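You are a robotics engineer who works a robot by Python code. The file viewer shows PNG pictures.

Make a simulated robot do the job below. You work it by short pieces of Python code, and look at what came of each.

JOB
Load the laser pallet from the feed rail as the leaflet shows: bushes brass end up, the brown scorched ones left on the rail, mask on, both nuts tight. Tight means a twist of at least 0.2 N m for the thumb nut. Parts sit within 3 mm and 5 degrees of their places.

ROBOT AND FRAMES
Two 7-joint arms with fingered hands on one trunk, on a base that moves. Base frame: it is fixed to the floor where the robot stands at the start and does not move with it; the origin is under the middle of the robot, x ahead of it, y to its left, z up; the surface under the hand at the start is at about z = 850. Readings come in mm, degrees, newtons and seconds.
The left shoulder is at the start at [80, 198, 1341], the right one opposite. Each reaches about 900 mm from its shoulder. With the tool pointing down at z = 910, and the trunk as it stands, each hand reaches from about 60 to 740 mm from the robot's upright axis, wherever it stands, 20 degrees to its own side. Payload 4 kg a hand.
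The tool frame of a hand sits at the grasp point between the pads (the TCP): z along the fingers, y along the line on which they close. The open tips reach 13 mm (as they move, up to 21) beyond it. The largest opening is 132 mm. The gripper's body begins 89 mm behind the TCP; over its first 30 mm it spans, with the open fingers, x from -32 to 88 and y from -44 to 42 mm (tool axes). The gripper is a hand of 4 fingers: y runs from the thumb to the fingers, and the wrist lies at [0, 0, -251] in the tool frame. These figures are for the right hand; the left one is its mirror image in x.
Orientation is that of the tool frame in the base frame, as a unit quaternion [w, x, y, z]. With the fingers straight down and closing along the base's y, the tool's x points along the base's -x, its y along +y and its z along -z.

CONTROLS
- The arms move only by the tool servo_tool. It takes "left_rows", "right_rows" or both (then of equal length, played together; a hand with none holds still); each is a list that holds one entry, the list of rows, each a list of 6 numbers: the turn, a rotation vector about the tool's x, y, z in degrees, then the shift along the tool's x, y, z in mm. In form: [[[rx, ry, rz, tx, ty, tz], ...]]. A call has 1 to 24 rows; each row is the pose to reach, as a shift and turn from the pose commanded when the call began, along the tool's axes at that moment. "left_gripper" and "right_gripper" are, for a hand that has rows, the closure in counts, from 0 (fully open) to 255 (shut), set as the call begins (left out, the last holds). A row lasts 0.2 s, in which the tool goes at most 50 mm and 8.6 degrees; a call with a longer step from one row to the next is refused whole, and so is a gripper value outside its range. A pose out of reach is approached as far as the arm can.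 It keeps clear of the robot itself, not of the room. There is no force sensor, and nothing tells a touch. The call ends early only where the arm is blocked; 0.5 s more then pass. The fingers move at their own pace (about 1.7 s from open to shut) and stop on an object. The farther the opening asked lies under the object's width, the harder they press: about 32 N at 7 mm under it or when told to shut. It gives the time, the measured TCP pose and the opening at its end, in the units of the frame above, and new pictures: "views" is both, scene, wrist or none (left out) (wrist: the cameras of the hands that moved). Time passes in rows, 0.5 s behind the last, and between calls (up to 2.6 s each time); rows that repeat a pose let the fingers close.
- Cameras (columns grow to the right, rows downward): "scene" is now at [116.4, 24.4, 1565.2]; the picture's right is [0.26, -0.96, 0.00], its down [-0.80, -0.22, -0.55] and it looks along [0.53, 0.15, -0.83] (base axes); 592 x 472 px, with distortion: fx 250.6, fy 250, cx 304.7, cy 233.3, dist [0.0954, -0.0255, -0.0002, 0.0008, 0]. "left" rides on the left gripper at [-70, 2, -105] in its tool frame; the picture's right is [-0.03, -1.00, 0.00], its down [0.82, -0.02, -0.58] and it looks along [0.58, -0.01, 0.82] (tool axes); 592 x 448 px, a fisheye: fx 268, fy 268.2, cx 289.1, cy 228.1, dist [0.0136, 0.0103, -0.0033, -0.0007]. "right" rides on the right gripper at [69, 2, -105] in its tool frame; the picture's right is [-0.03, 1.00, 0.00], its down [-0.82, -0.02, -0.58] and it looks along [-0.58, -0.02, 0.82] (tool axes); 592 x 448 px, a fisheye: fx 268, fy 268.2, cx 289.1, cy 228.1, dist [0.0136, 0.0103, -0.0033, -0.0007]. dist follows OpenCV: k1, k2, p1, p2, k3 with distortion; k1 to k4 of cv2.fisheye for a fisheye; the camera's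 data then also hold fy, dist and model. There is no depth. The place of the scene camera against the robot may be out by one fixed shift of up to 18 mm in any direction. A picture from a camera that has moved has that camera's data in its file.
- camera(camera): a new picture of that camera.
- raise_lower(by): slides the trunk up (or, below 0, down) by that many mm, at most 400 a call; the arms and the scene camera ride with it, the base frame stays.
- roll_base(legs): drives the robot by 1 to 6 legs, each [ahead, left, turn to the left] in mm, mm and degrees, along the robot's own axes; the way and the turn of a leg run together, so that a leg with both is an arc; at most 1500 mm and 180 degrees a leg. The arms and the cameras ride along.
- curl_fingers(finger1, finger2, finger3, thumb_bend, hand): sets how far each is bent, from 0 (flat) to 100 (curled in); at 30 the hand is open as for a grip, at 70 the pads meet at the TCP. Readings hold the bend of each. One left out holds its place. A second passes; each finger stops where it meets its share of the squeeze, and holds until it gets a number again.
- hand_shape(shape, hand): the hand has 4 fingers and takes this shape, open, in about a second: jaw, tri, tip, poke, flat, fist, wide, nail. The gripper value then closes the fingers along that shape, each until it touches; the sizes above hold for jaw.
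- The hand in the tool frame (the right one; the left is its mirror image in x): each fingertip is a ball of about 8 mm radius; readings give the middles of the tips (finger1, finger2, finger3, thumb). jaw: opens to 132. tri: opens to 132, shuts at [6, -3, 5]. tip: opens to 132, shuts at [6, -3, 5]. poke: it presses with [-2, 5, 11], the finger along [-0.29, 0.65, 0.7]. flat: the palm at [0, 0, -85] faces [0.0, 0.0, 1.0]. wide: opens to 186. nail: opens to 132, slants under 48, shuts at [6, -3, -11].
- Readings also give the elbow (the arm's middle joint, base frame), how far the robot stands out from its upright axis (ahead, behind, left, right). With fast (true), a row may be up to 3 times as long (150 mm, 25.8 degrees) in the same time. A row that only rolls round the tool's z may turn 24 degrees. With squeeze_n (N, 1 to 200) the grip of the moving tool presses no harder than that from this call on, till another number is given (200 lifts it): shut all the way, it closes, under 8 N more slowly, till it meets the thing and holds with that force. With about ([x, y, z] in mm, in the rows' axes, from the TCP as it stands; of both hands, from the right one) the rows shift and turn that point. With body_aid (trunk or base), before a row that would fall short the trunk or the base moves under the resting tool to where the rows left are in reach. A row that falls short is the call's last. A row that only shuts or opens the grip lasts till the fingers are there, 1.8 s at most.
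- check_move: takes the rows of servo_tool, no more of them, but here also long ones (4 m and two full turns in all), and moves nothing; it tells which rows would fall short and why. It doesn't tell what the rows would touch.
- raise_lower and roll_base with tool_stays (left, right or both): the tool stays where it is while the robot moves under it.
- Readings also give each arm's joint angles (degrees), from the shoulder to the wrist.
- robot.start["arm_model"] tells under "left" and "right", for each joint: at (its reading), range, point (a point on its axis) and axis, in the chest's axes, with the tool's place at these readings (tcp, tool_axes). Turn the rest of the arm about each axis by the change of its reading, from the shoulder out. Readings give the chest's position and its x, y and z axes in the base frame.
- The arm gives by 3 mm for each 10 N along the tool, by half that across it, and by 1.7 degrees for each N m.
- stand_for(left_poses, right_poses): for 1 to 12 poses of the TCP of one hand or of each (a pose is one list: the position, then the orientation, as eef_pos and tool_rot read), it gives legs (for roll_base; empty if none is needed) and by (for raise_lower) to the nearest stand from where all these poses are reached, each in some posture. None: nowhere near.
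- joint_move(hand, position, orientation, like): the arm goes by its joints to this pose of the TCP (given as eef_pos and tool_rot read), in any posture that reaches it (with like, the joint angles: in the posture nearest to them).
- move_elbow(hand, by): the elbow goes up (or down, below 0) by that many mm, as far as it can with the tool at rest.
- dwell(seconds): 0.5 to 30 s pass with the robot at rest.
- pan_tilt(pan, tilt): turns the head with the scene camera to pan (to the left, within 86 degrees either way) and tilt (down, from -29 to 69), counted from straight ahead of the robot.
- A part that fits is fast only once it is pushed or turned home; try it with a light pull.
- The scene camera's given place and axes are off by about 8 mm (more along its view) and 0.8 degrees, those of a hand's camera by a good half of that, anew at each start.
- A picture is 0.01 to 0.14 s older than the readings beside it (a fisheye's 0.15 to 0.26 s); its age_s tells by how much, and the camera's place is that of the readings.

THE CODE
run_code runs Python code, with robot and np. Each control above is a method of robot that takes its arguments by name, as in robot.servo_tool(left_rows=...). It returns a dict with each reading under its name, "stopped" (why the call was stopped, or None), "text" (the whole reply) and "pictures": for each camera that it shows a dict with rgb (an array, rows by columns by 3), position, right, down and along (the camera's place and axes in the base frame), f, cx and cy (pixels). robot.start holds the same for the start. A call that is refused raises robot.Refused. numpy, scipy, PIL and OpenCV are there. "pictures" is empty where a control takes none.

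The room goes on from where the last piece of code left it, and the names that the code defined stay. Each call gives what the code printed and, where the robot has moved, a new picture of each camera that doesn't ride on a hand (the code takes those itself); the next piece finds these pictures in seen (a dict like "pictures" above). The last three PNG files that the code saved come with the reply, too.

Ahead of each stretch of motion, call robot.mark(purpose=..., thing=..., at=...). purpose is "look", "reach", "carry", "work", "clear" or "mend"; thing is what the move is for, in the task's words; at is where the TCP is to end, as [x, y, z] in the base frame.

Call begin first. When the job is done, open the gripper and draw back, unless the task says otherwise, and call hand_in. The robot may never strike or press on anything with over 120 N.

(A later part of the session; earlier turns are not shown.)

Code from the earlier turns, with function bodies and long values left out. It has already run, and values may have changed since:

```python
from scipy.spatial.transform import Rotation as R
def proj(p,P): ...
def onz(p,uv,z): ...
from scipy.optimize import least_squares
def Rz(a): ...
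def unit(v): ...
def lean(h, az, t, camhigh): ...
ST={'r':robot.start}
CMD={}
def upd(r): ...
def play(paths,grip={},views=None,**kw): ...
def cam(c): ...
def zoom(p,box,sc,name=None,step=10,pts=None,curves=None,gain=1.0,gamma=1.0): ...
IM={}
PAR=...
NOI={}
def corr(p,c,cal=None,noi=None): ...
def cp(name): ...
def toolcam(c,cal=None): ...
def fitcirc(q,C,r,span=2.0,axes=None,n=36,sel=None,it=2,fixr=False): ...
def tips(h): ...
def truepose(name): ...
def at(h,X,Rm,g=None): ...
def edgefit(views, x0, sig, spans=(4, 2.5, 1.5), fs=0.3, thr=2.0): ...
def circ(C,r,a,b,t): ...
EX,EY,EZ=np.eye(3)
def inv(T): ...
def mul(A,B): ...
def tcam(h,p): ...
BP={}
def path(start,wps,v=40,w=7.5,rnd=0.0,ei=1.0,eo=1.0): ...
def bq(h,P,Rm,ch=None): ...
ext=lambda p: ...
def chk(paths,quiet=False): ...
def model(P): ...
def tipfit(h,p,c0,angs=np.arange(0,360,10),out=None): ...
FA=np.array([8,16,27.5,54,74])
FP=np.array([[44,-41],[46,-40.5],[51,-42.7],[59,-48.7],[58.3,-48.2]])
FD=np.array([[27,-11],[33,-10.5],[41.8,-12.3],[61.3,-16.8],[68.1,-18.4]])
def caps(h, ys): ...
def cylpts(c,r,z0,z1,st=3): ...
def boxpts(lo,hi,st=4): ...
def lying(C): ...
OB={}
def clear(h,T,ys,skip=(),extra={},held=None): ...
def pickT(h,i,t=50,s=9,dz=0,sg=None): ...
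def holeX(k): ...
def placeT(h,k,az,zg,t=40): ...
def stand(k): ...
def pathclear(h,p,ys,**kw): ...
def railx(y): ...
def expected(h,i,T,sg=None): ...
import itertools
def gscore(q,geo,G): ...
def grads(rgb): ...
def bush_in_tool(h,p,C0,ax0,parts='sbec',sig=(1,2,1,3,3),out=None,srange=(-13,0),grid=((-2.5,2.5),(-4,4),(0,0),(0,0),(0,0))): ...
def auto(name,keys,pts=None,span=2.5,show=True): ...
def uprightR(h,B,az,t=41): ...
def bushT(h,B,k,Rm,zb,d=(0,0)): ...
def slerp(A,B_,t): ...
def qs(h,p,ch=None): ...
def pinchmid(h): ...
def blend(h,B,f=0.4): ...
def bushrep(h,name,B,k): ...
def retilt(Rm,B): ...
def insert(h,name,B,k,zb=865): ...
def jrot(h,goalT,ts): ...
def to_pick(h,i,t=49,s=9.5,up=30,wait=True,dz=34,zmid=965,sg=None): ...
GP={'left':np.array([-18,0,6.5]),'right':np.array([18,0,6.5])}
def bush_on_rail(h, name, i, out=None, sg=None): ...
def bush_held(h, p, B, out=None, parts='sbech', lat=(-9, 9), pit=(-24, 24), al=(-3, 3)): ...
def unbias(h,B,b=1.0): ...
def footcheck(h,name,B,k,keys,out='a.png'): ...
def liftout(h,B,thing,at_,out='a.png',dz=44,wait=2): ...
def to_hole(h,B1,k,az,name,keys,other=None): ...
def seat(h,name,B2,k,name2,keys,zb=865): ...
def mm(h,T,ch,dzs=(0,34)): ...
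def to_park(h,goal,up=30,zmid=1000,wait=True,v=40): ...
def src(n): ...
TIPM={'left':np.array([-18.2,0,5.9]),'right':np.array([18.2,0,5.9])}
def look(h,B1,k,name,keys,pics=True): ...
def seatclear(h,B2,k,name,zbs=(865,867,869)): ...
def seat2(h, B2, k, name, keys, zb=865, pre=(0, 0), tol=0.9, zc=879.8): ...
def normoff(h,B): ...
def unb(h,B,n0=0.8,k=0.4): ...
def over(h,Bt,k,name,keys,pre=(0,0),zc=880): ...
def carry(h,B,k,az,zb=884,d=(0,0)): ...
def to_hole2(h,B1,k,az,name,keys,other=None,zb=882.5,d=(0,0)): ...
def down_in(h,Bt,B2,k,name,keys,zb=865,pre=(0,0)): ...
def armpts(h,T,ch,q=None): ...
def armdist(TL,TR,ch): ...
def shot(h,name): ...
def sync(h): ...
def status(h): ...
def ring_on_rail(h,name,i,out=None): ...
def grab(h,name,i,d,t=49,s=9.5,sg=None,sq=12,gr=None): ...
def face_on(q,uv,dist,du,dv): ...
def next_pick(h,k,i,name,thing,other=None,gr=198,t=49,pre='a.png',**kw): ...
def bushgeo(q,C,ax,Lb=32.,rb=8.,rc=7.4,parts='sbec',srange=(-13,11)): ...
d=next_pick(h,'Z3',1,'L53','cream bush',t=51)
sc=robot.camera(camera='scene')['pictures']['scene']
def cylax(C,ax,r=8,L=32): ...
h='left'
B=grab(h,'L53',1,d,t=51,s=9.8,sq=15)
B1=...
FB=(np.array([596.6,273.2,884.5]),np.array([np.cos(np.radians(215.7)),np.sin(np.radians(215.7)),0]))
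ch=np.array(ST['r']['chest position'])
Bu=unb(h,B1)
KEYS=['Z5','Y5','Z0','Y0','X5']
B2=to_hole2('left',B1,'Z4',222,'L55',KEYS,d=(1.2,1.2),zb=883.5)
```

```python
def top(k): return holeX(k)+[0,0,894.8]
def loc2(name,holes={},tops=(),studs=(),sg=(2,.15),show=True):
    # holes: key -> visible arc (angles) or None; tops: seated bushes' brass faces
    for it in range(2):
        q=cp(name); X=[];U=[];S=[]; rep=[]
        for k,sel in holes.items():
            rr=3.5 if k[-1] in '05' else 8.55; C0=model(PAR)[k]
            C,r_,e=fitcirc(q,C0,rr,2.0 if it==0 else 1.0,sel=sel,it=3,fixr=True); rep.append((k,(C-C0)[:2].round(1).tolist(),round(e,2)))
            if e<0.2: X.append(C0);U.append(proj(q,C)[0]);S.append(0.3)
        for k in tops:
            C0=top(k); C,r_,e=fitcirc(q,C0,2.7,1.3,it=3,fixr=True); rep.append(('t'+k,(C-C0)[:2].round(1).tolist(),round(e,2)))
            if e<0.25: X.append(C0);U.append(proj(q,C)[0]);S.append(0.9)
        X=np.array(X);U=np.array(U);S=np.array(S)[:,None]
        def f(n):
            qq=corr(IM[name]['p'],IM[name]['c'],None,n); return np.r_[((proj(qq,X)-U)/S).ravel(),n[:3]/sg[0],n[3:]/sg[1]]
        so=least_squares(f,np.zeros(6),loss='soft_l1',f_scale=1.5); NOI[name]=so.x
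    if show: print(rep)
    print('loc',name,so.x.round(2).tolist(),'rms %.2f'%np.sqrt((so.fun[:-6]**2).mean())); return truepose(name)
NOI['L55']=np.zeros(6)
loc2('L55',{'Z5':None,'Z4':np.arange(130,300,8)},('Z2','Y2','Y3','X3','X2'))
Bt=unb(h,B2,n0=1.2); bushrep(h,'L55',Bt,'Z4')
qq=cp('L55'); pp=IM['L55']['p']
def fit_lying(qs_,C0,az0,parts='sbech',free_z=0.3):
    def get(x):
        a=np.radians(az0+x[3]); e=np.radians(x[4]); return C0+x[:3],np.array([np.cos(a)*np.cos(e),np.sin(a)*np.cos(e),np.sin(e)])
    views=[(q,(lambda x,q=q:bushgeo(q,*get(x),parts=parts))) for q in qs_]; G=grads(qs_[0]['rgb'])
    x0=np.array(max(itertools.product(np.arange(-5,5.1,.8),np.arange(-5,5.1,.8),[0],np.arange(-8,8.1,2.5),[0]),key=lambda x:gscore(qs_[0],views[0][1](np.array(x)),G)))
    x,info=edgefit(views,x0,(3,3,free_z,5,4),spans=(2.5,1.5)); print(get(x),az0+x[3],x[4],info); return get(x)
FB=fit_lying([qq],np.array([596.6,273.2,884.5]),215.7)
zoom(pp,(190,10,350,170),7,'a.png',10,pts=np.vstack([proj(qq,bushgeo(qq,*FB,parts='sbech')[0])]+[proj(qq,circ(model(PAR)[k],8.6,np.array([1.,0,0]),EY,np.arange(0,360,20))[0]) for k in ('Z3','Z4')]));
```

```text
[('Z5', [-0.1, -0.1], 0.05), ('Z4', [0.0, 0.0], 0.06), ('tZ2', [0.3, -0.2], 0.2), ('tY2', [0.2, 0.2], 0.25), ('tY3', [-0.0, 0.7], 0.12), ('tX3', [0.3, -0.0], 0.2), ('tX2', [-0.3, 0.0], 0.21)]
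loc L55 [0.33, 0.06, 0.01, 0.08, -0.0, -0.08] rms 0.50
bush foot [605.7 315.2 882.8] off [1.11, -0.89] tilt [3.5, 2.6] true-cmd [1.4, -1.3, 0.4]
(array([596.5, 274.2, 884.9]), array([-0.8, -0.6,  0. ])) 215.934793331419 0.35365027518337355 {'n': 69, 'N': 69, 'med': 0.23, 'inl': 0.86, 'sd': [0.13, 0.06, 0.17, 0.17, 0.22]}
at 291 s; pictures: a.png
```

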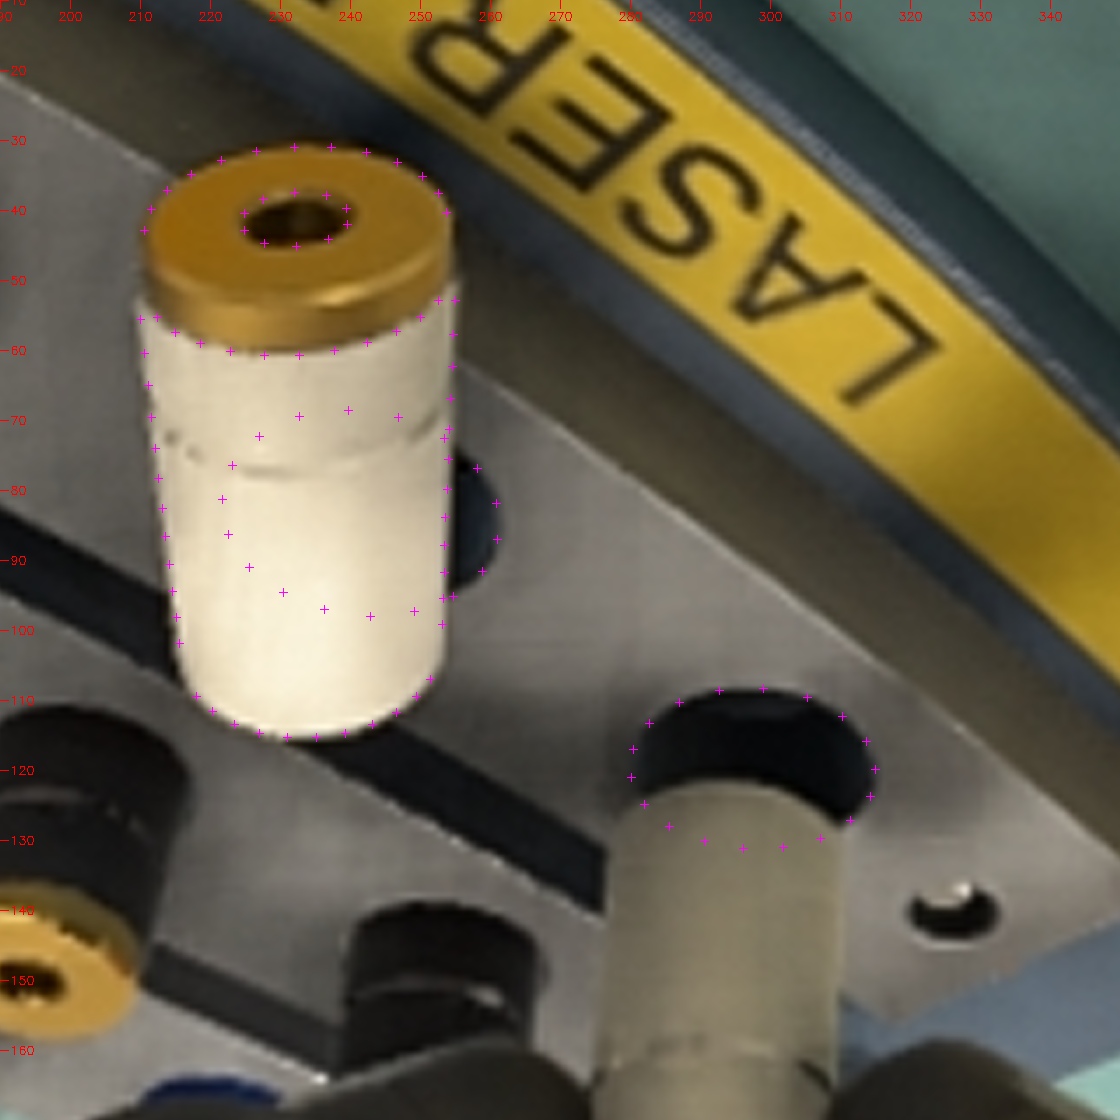

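```python
OB['Z3']=cylax(*FB)
def down_in2(h,Bt,B2,k,name,zb=865,pre=(0,0)):
    b,a=bushrep(h,name,Bt,k); CMD[h]=truepose(name); Rm=retilt(CMD[h][1],Bt)
    p=path(CMD[h],[bushT(h,Bt,k,Rm,min(b[2]-.3,880.3),pre)+(3,),bushT(h,Bt,k,Rm,876,pre)+(3.5,),bushT(h,Bt,k,Rm,zb,pre)+(5.5,)],w=3,rnd=0.25,ei=.6,eo=1.3)
    play({h:p+[p[-1]]}); name=name+'s'; pp=shot(h,name)
    q=tcam(h,pp); zoom(pp,(190,40,360,235),6,'a.png',20,pts=proj(q,bushgeo(q,*B2,parts='bch')[0]),gamma=0.7); return name
nm=down_in2(h,Bt,B2,'Z4','L55',zb=864.5,pre=(0.3,-0.2))
loc2(nm,{'Z5':None},('Z2','Y2','Y3','X3','X2')); bushrep(h,nm,Bt,'Z4'); CMD[h]=truepose(nm)
```

```text
bush foot [605.7 315.2 882.8] off [1.11, -0.89] tilt [3.5, 2.6] true-cmd [1.4, -1.3, 0.4]
left t 292.8 P [611.5 323.6 907.7] err [-0.2  0.9  0.5] rot err [-0.2  0.1  0.1] gap 13.0 q [-56.4  25.9   1.4  62.4 102.7 114.5 150.9] stopped None
[('Z5', [0.7, 1.3], 0.34), ('tZ2', [0.0, -0.2], 0.2), ('tY2', [0.0, 0.5], 0.22), ('tY3', [-0.5, 0.6], 0.17), ('tX3', [-0.4, 0.6], 0.3), ('tX2', [-0.2, 0.0], 0.21)]
loc L55s [0.63, -0.97, -0.52, 0.01, -0.02, -0.05] rms 0.68
bush foot [605.2 315.9 864. ] off [0.64, -0.2] tilt [0.0, 0.1] true-cmd [0.4, 0.1, -0.5]
at 293 s; pictures: scene, a.png
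```

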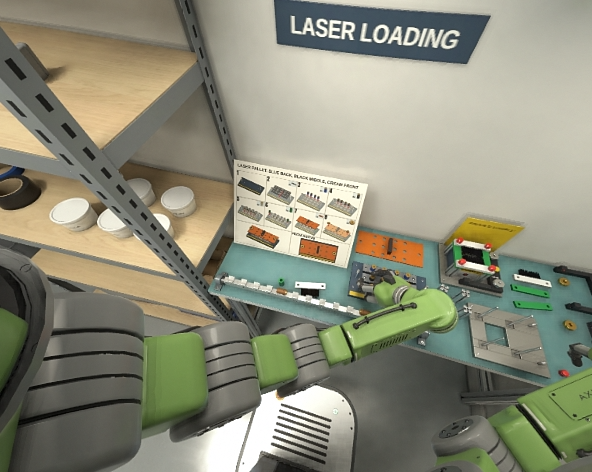

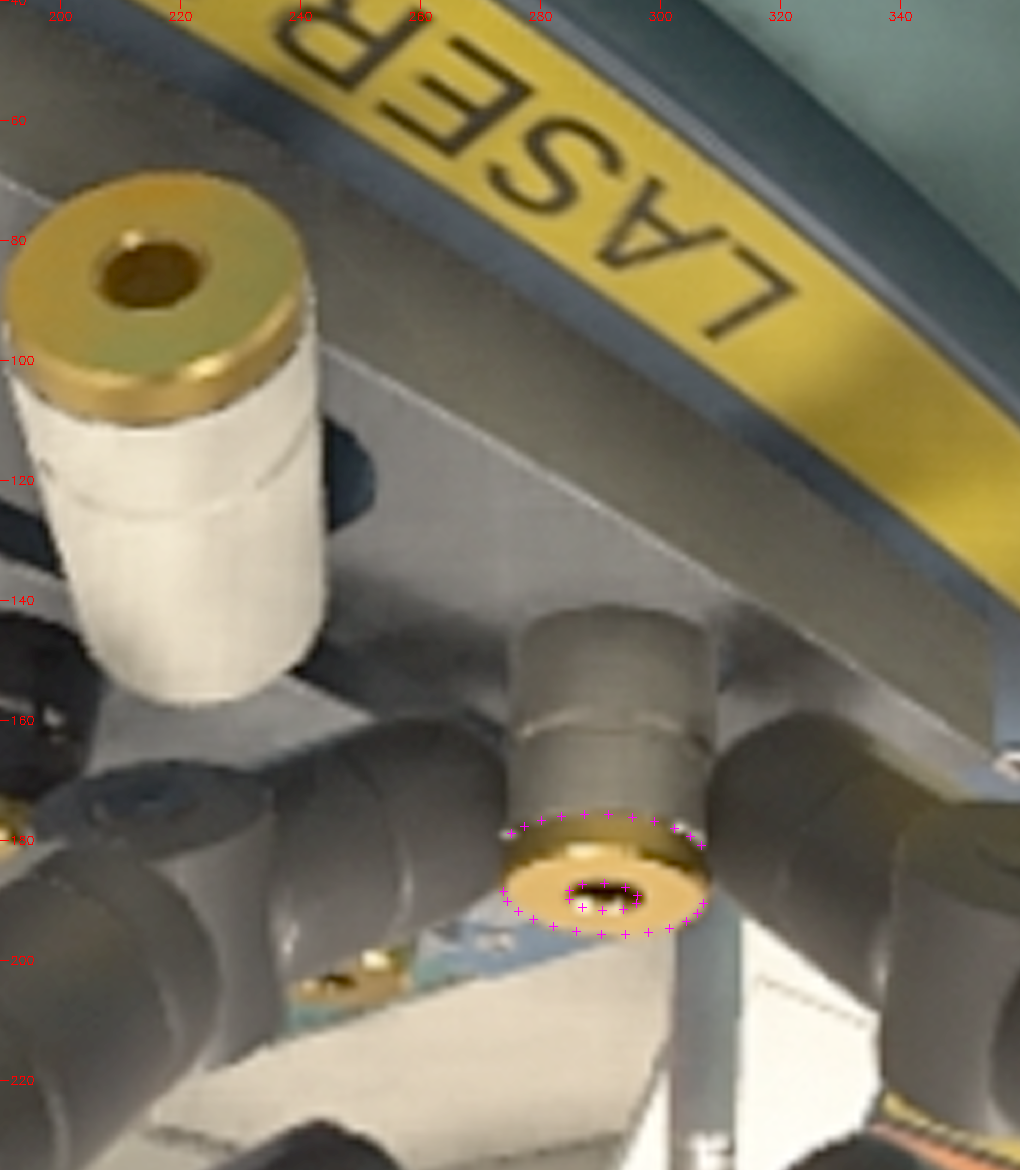

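```python
OB['Z4']=stand('Z4'); ch=np.array(ST['r']['chest position'])
print(FA,FP,FD)
for s in (0,-2,-3,-4,-5):
  for t in (0,-8,8):
    T=at('right',FB[0]+FB[1]*s+[0,0,1.5],lean('right',215.9,t,True)); print('lying',s,t,clear('right',T,[20]*4,skip=('Z3','stripZ')),clear('right',T,[15,20,20,15],skip=('Z3','stripZ')),bq('right',*T,ch).round(),mm('right',T,ch))
ex={k:v for k,v in OB.items()}
for az in (125,130,135,140):
    T=placeT('right','Z3',az,866+16+10,38); print('Z3',az,clear('right',T,[13,23,23,15],skip=('Z3',)),clear('right',T,[22]*4,skip=('Z3',)))
for az in range(270,420,15):
    T=at('left',[559.6,601.2,876],lean('left',az,25,True)); q_=bq('left',*T,ch); print('sp1',az,clear('left',T,[21]*4,skip=('spacer1','table')),None if q_ is None else q_.round(),mm('left',T,ch,(0,70)))
for az in range(105,200,15):
    T=at('left',[640,364.3,866+27],lean('left',az,25,True)); q_=bq('left',*T,ch); print('tL',az,clear('left',T,[21]*4,skip=('tL',)),None if q_ is None else q_.round(),mm('left',T,ch,(0,60)))
```

```text
[ 8.  16.  27.5 54.  74. ] [[ 44.  -41. ]
 [ 46.  -40.5]
 [ 51.  -42.7]
 [ 59.  -48.7]
 [ 58.3 -48.2]] [[ 27.  -11. ]
 [ 33.  -10.5]
 [ 41.8 -12.3]
 [ 61.3 -16.8]
 [ 68.1 -18.4]]
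lying 0 0 (-3.2, 'Z2', 'f12') (-2.1, 'Z2', 'f12') [  -5.  -30.   77.   41.  146.  107. -155.] 12
lying 0 -8 (-1.9, 'Z2', 'f12') (-0.8, 'Z2', 'f12') [  -8.  -22.   79.   28.  139.  113. -155.] 11
lying 0 8 (-4.4, 'Z2', 'f12') (-3.3, 'Z2', 'f12') [  -2.  -31.   62.   64.  151.  106. -158.] 13
lying -2 0 (-1.3, 'Z2', 'f12') (-0.3, 'Z2', 'f12') [  -5.  -30.   77.   41.  146.  107. -155.] 12
lying -2 -8 (0.0, 'Z2', 'f12') (1.0, 'Z2', 'f12') [  -8.  -22.   79.   28.  139.  113. -155.] 11
lying -2 8 (-2.6, 'Z2', 'f12') (-1.7, 'Z2', 'f12') [  -2.  -31.   62.   63.  151.  106. -158.] 13
lying -3 0 (-0.3, 'Z2', 'f12') (0.6, 'Z2', 'f12') [  -5.  -30.   77.   41.  146.  107. -155.] 12
lying -3 -8 (1.0, 'Z2', 'f12') (2.0, 'Z2', 'f12') [  -8.  -21.   78.   28.  139.  113. -155.] 11
lying -3 8 (-1.6, 'Z2', 'f12') (-0.8, 'Z2', 'f12') [  -2.  -31.   62.   63.  151.  106. -157.] 13
lying -4 0 (0.7, 'Z2', 'f12') (1.6, 'Z2', 'f12') [  -5.  -29.   77.   40.  146.  107. -155.] 12
lying -4 -8 (2.0, 'Z2', 'f12') (2.9, 'Z2', 'f12') [  -8.  -21.   78.   28.  139.  113. -155.] 11
lying -4 8 (-0.7, 'Z2', 'f12') (0.1, 'Z2', 'f12') [  -2.  -30.   61.   63.  151.  106. -157.] 13
lying -5 0 (1.7, 'Z2', 'f12') (2.5, 'Z2', 'f12') [  -5.  -29.   77.   40.  146.  107. -155.] 12
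lying -5 -8 (2.3, 'Z2', 'f22') (2.3, 'Z2', 'f22') [  -8.  -21.   78.   28.  139.  113. -155.] 11
lying -5 8 (0.3, 'Z2', 'f12') (1.0, 'Z2', 'f12') [  -2.  -30.   61.   63.  151.  106. -157.] 13
Z3 125 (4.5, 'Y4', 'f11') (1.8, 'Y4', 'f11')
Z3 130 (4.5, 'Z4', 'f11') (2.9, 'Y4', 'f11')
Z3 135 (2.7, 'Z4', 'f12') (3.7, 'Z4', 'f12')
Z3 140 (1.1, 'Z4', 'f12') (1.4, 'Z4', 'f12')
sp1 270 (-9.0, 'rail', 'f11') [-24. -19.  54.  53. 115. 121. -19.] 28
sp1 285 (-9.5, 'b5', 'f11') [-21. -14.  57.  41. 116. 124.  -8.] 25
sp1 300 (-4.5, 'b5', 'f11') [-18.  -6.  51.  40. 116. 131.  -0.] 22
sp1 315 (-1.2, 'brush', 'f22') [-15.  -2.  53.  30. 120. 131.  12.] 21
sp1 330 (1.2, 'brush', 'f22') [-11.   3.  48.  31. 122. 134.  21.] 18
sp1 345 (5.0, 'brush', 'f22') [ -7.   6.  45.  31. 125. 136.  31.] 15
sp1 360 (11.2, 'brush', 'f21') [ -3.   6.  45.  31. 130. 136.  42.] 15
sp1 375 (17.4, 'leaflet', 'wr1') [  1.   4.  47.  31. 136. 135.  54.] 16
sp1 390 (11.5, 'rail', 'th1') [  5.   2.  43.  40. 139. 138.  64.] 20
sp1 405 (2.7, 'rail', 'th1') [  8.  -1.  40.  49. 143. 138.  76.] 20
tL 105 (11.1, 'pallet', 'f32') None -1
tL 120 (8.4, 'pallet', 'f32') None -1
tL 135 (8.4, 'pallet', 'f32') [ -28.   -1.   15.   86.  161.   91. -135.] 3
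tL 150 (7.0, 'stripZ', 'f32') [ -33.   -3.   16.   87.  153.   89. -114.] 11
tL 165 (-1.6, 'stripZ', 'f32') [-37.  -0.  14.  86. 143.  92. -95.] 20
tL 180 (-5.9, 'Z4', 'f31') [-41.   6.   6.  87. 134.  97. -78.] 29
tL 195 (-8.2, 'Z4', 'f31') [-44.   5.  18.  73. 127. 101. -62.] 36
at 293 s; pictures: none, as the robot has not moved
```

```python
near={k:OB[k] for k in ('Z2','Z4','Y2','Y3','Y4','Z1','Y1','stripY')}; far=[k for k in OB if k not in near]
def lyT(s,t,ro,dz):
    Rm=R.from_rotvec(FB[1]*np.radians(ro)).as_matrix()@lean('right',215.9,t,True)
    return at('right',FB[0]+FB[1]*s+[0,0,dz],Rm,g=[18,0,5.5])
res=[]
for s,t,ro in itertools.product((-9,-7,-5,-3),(-12,-6,0,6),(-9,-5,0,5,9)):
    T=lyT(s,t,ro,0); th=T[0]+T[1]@np.array([18,-20,5.5]); f1=T[0]+T[1]@np.array([18,20,5.5]); dz=885.5-min(th[2],f1[2]); T=lyT(s,t,ro,dz)
    res.append((clear('right',T,[20,20,20,20],skip=far),s,t,ro,round(dz,1),mm('right',T,ch)))
res.sort(key=lambda a:-a[0][0])
for a in res[:14]: print(a)
print([a for a in res if a[3]==0][:5]); print(lyT(-6,0,5,0)[1].round(2))
```

```text
((4.4, 'Z2', 'f22'), -7, -12, 9, 3.8, 16)
((4.0, 'Z2', 'f12'), -5, -12, 9, 3.8, 16)
((3.6, 'Z2', 'f12'), -5, -12, 5, 2.4, 13)
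((3.6, 'Z2', 'f12'), -5, -6, 9, 3.8, 18)
((3.1, 'Z2', 'f22'), -7, -6, 9, 3.8, 18)
((3.1, 'Z2', 'f12'), -5, 0, 9, 3.8, 18)
((3.0, 'Z2', 'f22'), -9, -12, 9, 3.8, 17)
((3.0, 'Z2', 'f12'), -5, -6, 5, 2.4, 14)
((2.6, 'Z2', 'f12'), -5, 6, 9, 3.8, 20)
((2.5, 'Z2', 'f22'), -7, -12, 5, 2.4, 14)
((2.3, 'Z2', 'f12'), -5, 0, 5, 2.4, 16)
((2.2, 'Z2', 'f22'), -7, 0, 9, 3.8, 18)
((2.2, 'Z2', 'f12'), -3, -12, 9, 3.7, 16)
((1.9, 'Z2', 'f22'), -5, -6, 0, 0.6, 12)
[((1.9, 'Z2', 'f22'), -5, -6, 0, 0.6, 12), ((1.8, 'Y2', 'f11'), -5, -12, 0, 0.6, 12), ((1.5, 'Z2', 'f12'), -5, 0, 0, 0.6, 12), ((1.4, 'Z2', 'f12'), -3, -12, 0, 0.6, 12), ((1.3, 'Z2', 'f22'), -7, 6, 0, 0.6, 14)]
[[ 0.8  0.6  0.1]
 [ 0.6 -0.8 -0.1]
 [ 0.   0.1 -1. ]]
at 293 s; pictures: none, as the robot has not moved
```

```python
SP1=np.array([559.6,601.2,880.7])
def onaxis(h,az):
    # orientation with the camera straight above the pinch
    Rm=lean(h,az,25,True); v=unit(toolcam(h)['position']-TIPM[h]); return retilt(Rm,(None,v))
def spT(h,S,az,dz): return at(h,S+[0,0,dz],onaxis(h,az),g=TIPM[h])
def route(h,goal,up=30,zmid=965,wait=1,fin=18,v=38,ts=(0.2,0.4,0.6,0.8),rep=1,lead=1.1):
    P0,R0_=CMD[h]; G0=P0+R0_@GP[h]+[0,0,up]; G1=goal[0]+goal[1]@GP[h]; w=[(P0+[0,0,up],R0_,15)] if up else []
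    zs=np.broadcast_to(zmid,len(ts))
    for tt,Rt,z in zip(ts,jrot(h,goal,ts),zs):
        f=min(1,tt*lead); X=G0*(1-f)+G1*f; X[2]=z; w.append(at(h,X,Rt))
    w+=[(goal[0]+[0,0,fin],goal[1],25),goal+(10,)]
    p=path(CMD[h],w,v=v,w=8.3,rnd=0.8,eo=2.2); return [CMD[h]]*wait+p+[p[-1]]*rep
gL=spT('left',SP1,365,30); pl=route('left',gL,wait=2,zmid=(960,965,960,950))
sync('right'); TL=lyT(-6.5,-10,6,2.8); gR=(TL[0]+[0,0,30],TL[1])
pr=route('right',gR,up=0,wait=0,zmid=(1015,1005,985,960),rep=2)
n=max(len(pl),len(pr)+8); pr=[CMD['right']]*(n-len(pr))+pr; pl=pl+[pl[-1]]*(n-len(pl))
print(n,[armdist(a,b,ch) for a,b in zip(pl,pr)])
qs('left',pl); qs('right',pr); pathclear('left',pl[2:],[23]*4); pathclear('right',pr,[23]*4); chk({'left':pl,'right':pr})
print([armdist(gL,pickT('right',i,49,9.5,dz),ch) for i in (13,14) for dz in (0,44)],armdist(gL,placeT('right','Z3',132,894,38),ch),armdist(gL,placeT('right','Z3',132,950,38),ch))
```

```text
27 [206, 206, 205, 205, 219, 247, 269, 293, 312, 324, 339, 349, 356, 364, 374, 385, 392, 392, 367, 342, 321, 307, 304, 304, 304, 304, 304]
margins [19, 19, 20, 23, 33, 39, 33, 29, 27, 24, 20, 21, 20, 18, 19, 19, 22, 22, 22, 22, 22, 22, 22, 22, 22, 22, 22] q5 [104, 102, 103, 107, 116, 128, 128, 128, 128] q7 [152, 148, 122, 90, 61, 42, 41, 41, 41]
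margins [33, 33, 33, 33, 33, 33, 33, 33, 34, 34, 34, 35, 30, 29, 26, 23, 23, 22, 20, 17, 14, 13, 14, 16, 16, 16, 16] q5 [130, 130, 130, 129, 127, 121, 122, 126, 128] q7 [-122, -122, -122, -128, -137, -148, -151, -158, -155]
least clearance (6.5, 'Z4', 'th2') row 0 of 25
least clearance (19.1, 'Z4', 'th2') row 24 of 27
27 rows: every row is in reach
[186, 169, 384, 363] 235 231
at 293 s; pictures: scene
```

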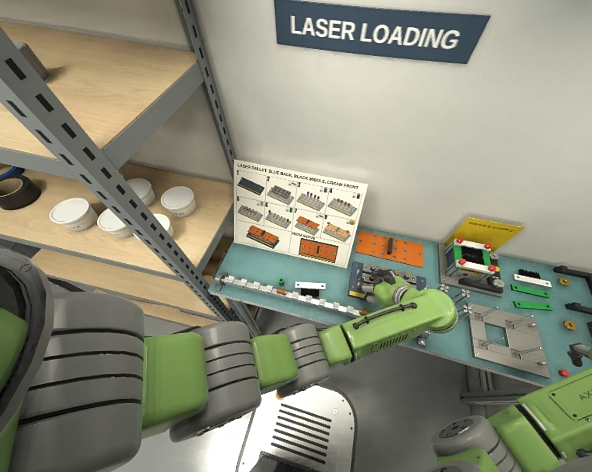

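```python
robot.mark(purpose='mend',thing='fallen cream bush (right hand; the left goes on to the green spacer)',at=[float(v) for v in TL[0]])
r=play({'left':pl,'right':pr},grip={'left':198,'right':210}); print(tips('right'))
pp=shot('right','R56'); zoom(pp,(130,20,450,300),3.6,'a.png',20,gamma=0.8,pts=proj(cp('R56'),bushgeo(cp('R56'),*FB,parts='sbec')[0]))
pp=shot('left','L56'); zoom(pp,(190,90,400,280),5,'b.png',20,gamma=0.8)
```

```text
left t 300.3 P [577.5 603.5 910.3] err [-1.   0.7  1.9] rot err [-0.  -0.   0.3] gap 29.9 q [ -1.5   3.1  43.1  45.1 117.4 155.9  31.1] stopped None
right t 300.3 P [588.4 270.6 924.8] err [ 0.7  1.7 -1.4] rot err [-0.4  0.   0.1] gap 22.3 q [ -12.5  -14.3   53.2   60.9  119.   135.4 -166.3] stopped None
[[ 17.6  18.9   4.6]
 [-18.3  18.5   4.8]
 [-17.6 -18.4   5.4]
 [ 18.2 -19.7   5.5]]
at 300 s; pictures: scene, a.png, b.png
```

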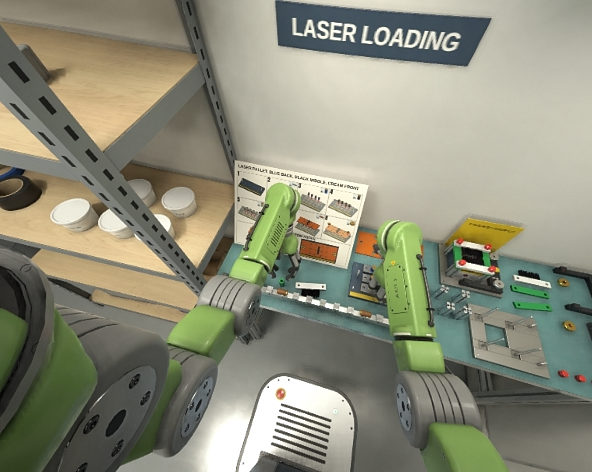

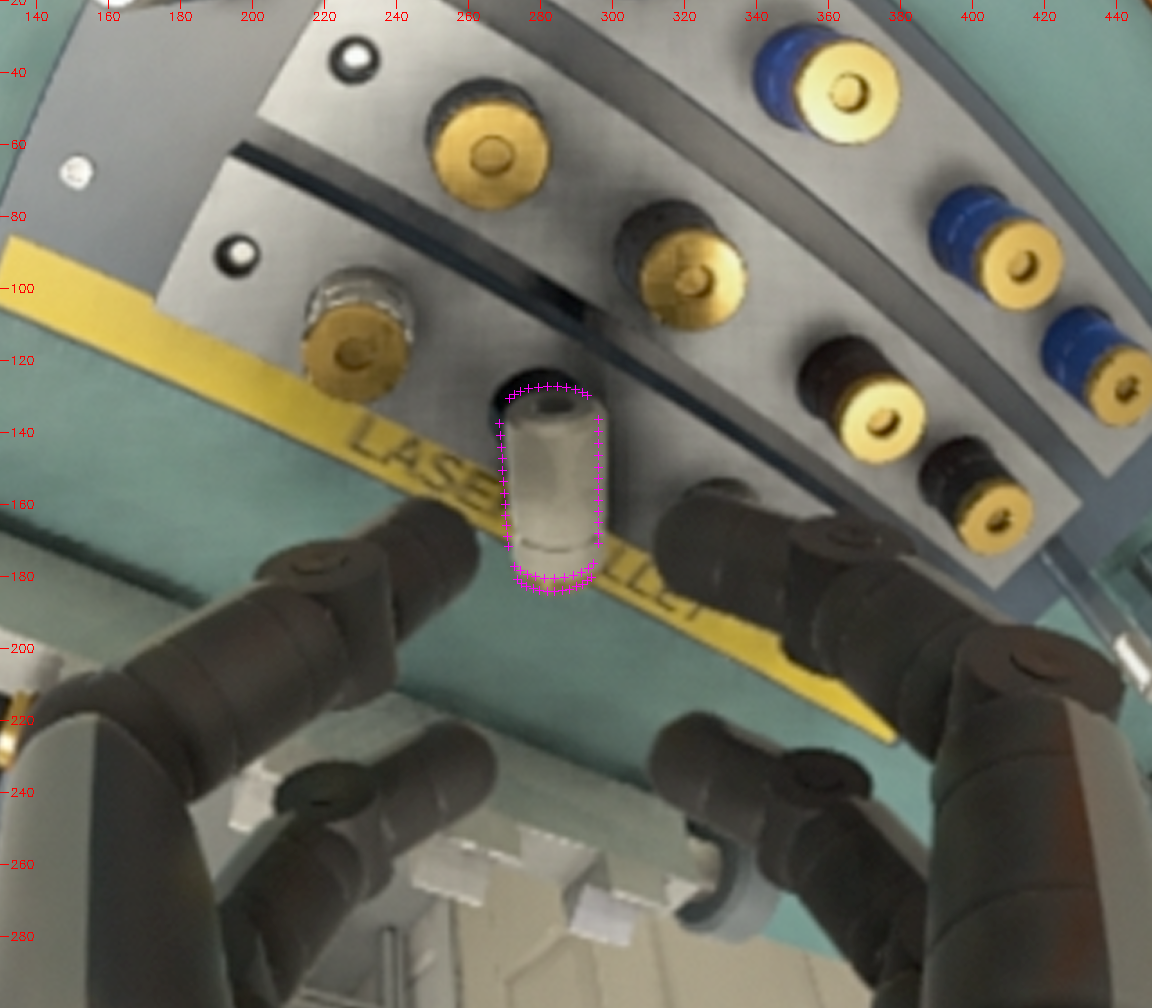

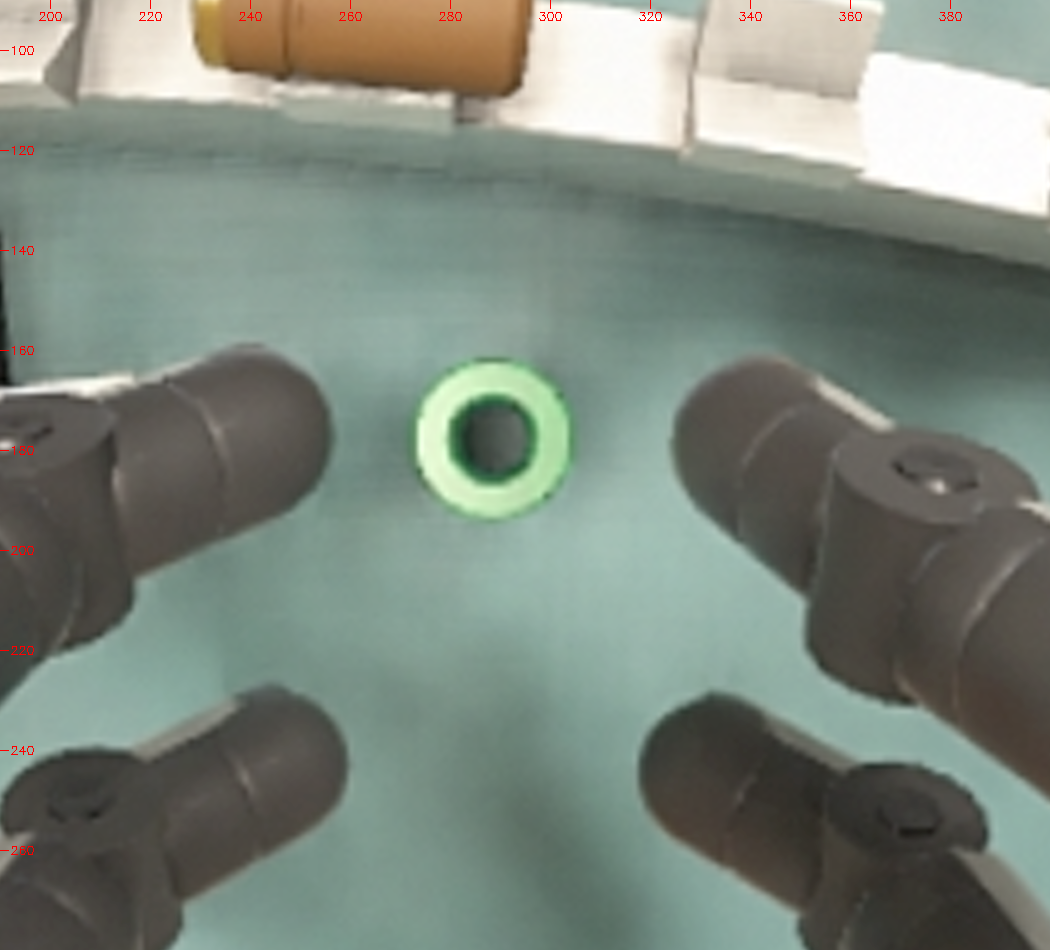

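```python
h='right'
loc2('R56',{'Z5':None,'Y5':None},('Z4','Y4','Y3','Y2','Y1','X3','X2'))
qq=cp('R56'); print(truepose('R56')[0]-CMD[h][0])
FB2=fit_lying([qq],FB[0],215.9,parts='sbec',free_z=0.1)
zoom(IM['R56']['p'],(230,100,340,210),9,'a.png',20,gamma=0.8,pts=proj(qq,bushgeo(qq,*FB2,parts='sbec')[0]));
```

```text
[('Z5', [0.0, -0.1], 0.09), ('Y5', [-0.8, 0.2], 0.15), ('tZ4', [0.9, 0.2], 0.06), ('tY4', [-0.7, 0.2], 0.22), ('tY3', [0.3, 0.2], 0.16), ('tY2', [0.4, -0.1], 0.1), ('tY1', [0.4, 0.2], 0.13), ('tX3', [0.1, -0.2], 0.28), ('tX2', [-0.2, -0.5], 0.13)]
loc R56 [0.19, 0.76, 0.22, 0.04, 0.02, -0.21] rms 1.21
[ 0.6  2.6 -1.3]
(array([596.9, 273.8, 885. ]), array([-0.8, -0.6,  0. ])) 216.74164730102913 0.44801138179583805 {'n': 56, 'N': 59, 'med': 0.33, 'inl': 0.79, 'sd': [0.09, 0.09, 0.14, 0.55, 1.11]}
at 300 s; pictures: a.png
```

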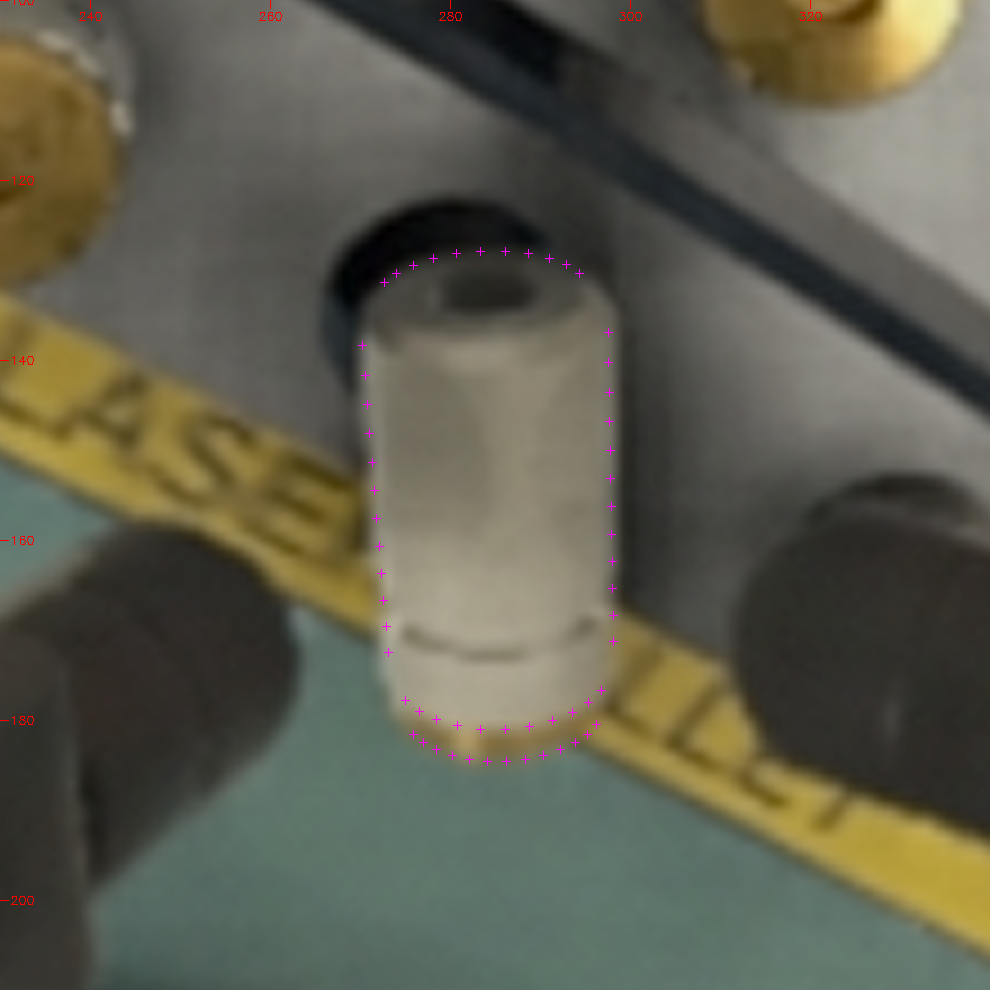

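```python
FB=((FB[0]+2*FB2[0])/3,FB[1]); TL=lyT(-6.5,-10,6,2.9); TL=(TL[0]+[0,0.4,0],TL[1])
CMD[h]=truepose('R56')
p=path(CMD[h],[(TL[0]+[0,0,16],TL[1],9),TL+(6,)],rnd=0.4,eo=1.6); p+=[p[-1]]
pathclear(h,p,[19]*4,skip=('Z3',))
play({h:p},squeeze_n=15); pp=shot(h,'R57'); print(tips(h))
C0,a0=mul(inv(CMD[h]),(FB[0],np.eye(3)))[0],CMD[h][1].T@FB[1]; print(C0,a0)
q=tcam(h,pp); zoom(pp,(210,90,370,250),7,'a.png',20,gamma=0.8,pts=proj(q,bushgeo(q,C0,a0,parts='sbec')[0]));
```

```text
least clearance (1.4, 'stripZ', 'th2') row 5 of 7
right t 301.8 P [588.4 270.5 897.1] err [0.5 1.5 0.8] rot err [ 0.1 -0.1  0.6] gap 22.4 q [ -12.   -12.6   47.9   61.3  123.9  129.2 -162.4] stopped None
[[ 17.6  18.9   4.6]
 [-18.3  18.5   4.8]
 [-17.6 -18.4   5.4]
 [ 18.8 -19.4   4.4]]
[11.9  0.   9.5] [-1.   0.   0.2]
at 302 s; pictures: scene, a.png
```

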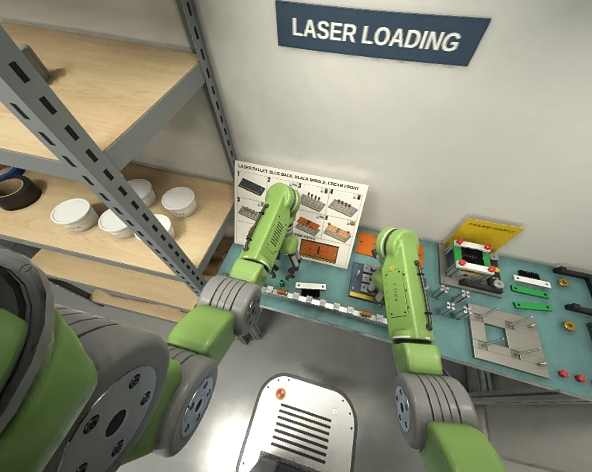

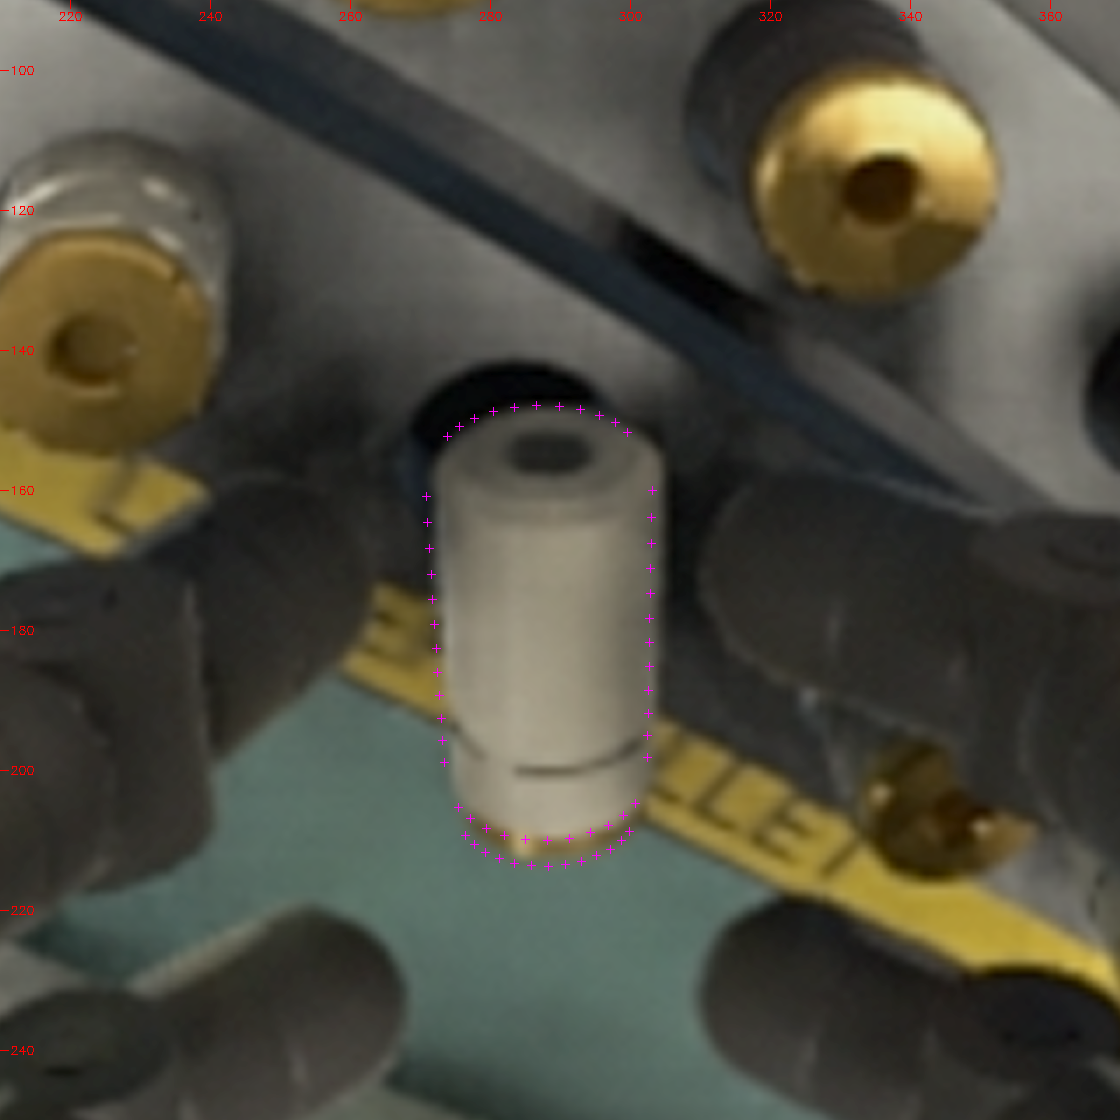

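```python
r=upd(robot.curl_fingers(finger1=71,thumb_bend=67,hand=h)); print(tips(h)[[0,3]].tolist(),r[h+'_bend'],r[h+'_finger_gap'])
pp=cam(h); zoom(pp,(210,90,370,250),5,'b.png',20,gamma=0.8)
if 10<r[h+'_finger_gap']<16:
    P0,R0=CMD[h]; p=[CMD[h]]*2+path(CMD[h],[(P0+[0,0,8],R0,6),(P0+[0,0,34],R0,16)],rnd=0.4,eo=1)
    r=play({h:p}); print(tips(h)[[0,3]].tolist(),r[h+'_finger_gap'])
    pp=shot(h,'R58'); zoom(pp,(210,90,370,250),7,'a.png',20,gamma=0.8,pts=proj(q,bushgeo(q,C0,a0,parts='sbec')[0]))
```

```text
[[18.3, 11.1, 5.8], [17.1, -15.5, 4.4]] [67.0, 63.0, 63.0, 63.0] 13.1
right t 305.0 P [589.  270.3 931. ] err [1.1 1.3 0.7] rot err [ 0.1 -0.   0.5] gap 11.2 q [ -12.   -15.5   55.4   59.8  120.   134.6 -166.6] stopped None
[[18.0, 16.2, 7.0], [19.2, -10.7, 5.4]] 11.2
at 305 s; pictures: scene, b.png, a.png
```

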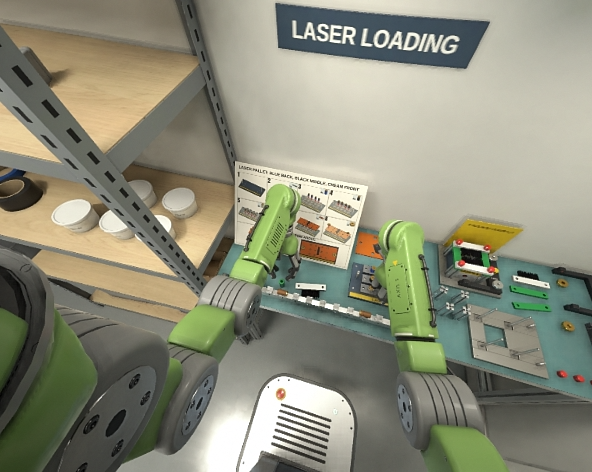

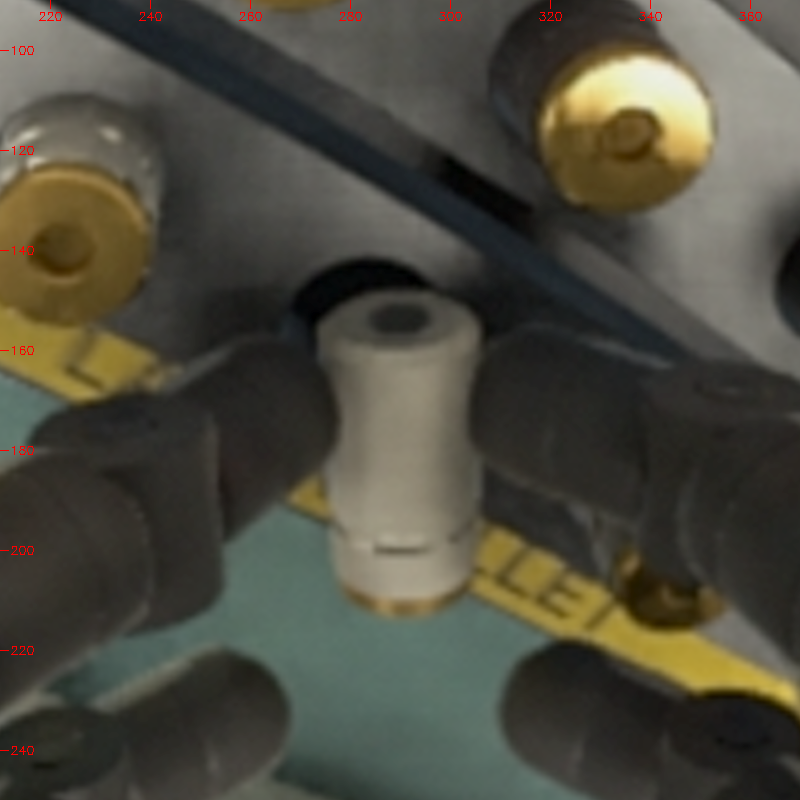

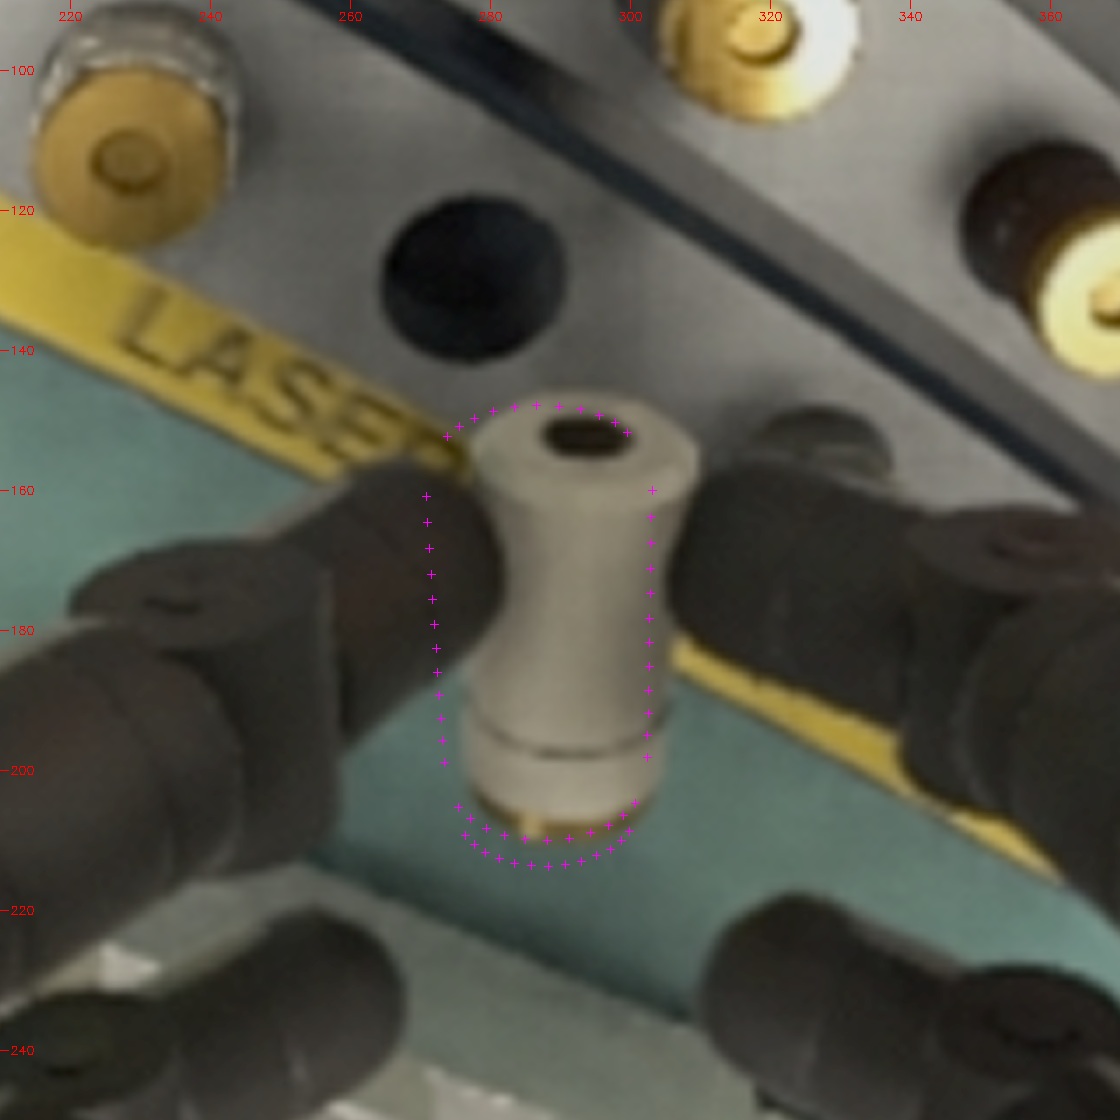

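```python
def fit_tool(h,pp,C0,a0,parts='bec',sig=(2,2,1,4,5),out=None,sr=(-13,11)):
    q=tcam(h,pp); a0=unit(a0); e2=unit(EY-a0*(a0@EY)); e3=np.cross(a0,e2)
    def get(x): return C0+x[0]*e2+x[1]*a0+x[2]*e3,unit(a0+np.radians(x[3])*e2+np.radians(x[4])*e3)
    fn=lambda x:bushgeo(q,*get(x),parts=parts,srange=sr); G=grads(pp['rgb'])
    x0=np.array(max(itertools.product(np.arange(-4,4.1,.6),np.arange(-3,3.1,.6),[0],np.arange(-8,8.1,2),[-4,0,4]),key=lambda x:gscore(q,fn(np.array(x)),G)))
    x,info=edgefit([(q,fn)],x0,sig,spans=(1.8,1.2)); print(get(x),x.round(1),info)
    if out: zoom(pp,(230,110,350,250),8,out,20,gamma=0.8,pts=proj(q,fn(x)[0]))
    return get(x)
Bl=fit_tool(h,pp,C0+[0,2,1],a0,parts='sbec',out='b.png',sr=(5,11))
def layT(h,B,i,sg,dz):
    Rm=Rz(-0.45)@lean(h,90*sg,-10,True); a=Rm@B[1]; tgt=Rz(-0.45)@np.array([0,sg,0.]); v=np.cross(a,tgt)
    Rm=R.from_rotvec(unit(v)*np.arctan2(np.linalg.norm(v),a@tgt)).as_matrix()@Rm
    return BP[i]+[0,0,dz]-Rm@B[0],Rm
del OB['Z3']; g=layT(h,Bl,14,1,12)
p=route(h,g,up=0,wait=0,zmid=(934,938,938,932),fin=8,v=25,rep=2,lead=1.15); qs(h,p); c=pathclear(h,p,[16,19,19,11]); print(clear(h,layT(h,Bl,14,1,0),[16,19,19,11]))
print([int((T[0]+T[1]@Bl[0])[2]) for T in p])
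if c>2 and chk({h:p},True):
    robot.mark(purpose='mend',thing='fallen cream bush to a rail cradle for a new grip',at=[float(v) for v in g[0]])
    r=play({h:p}); print(tips(h)[[0,3]].tolist()); pp=shot(h,'R59'); zoom(pp,(190,20,400,300),4,'a.png',20,gamma=0.8)
```

```text
(array([14.5,  2.2,  6.3]), array([-0.9, -0.1,  0.3])) [  0.1  -3.3   3.7  -4.1 -10.3] {'n': 48, 'N': 59, 'med': 0.17, 'inl': 0.88, 'sd': [0.07, 0.65, 1.0, 0.47, 1.41]}
margins [16, 20, 24, 27, 27, 27, 25, 25, 25, 25, 25, 23, 21, 21, 21, 19, 19, 19, 19, 19] q5 [129, 125, 130, 136, 142, 144, 144] q7 [-152, -144, -124, -105, -88, -73, -72]
least clearance (12.5, 'rail', 'th2') row 17 of 20
(1.2, 'rail', 'th2')
[923, 928, 932, 935, 936, 937, 938, 938, 938, 937, 936, 934, 931, 927, 922, 917, 912, 912, 912, 912]
right t 309.0 P [514.8 211.  924. ] err [-0.5 -1.8  1.1] rot err [0.2 0.1 0.5] gap 11.1 q [ 19.9 -20.1  33.9  90.9 141.4 145.9 -76.5] stopped None
[[18.0, 16.2, 7.0], [19.2, -10.7, 5.4]]
at 309 s; pictures: scene, b.png, a.png
```

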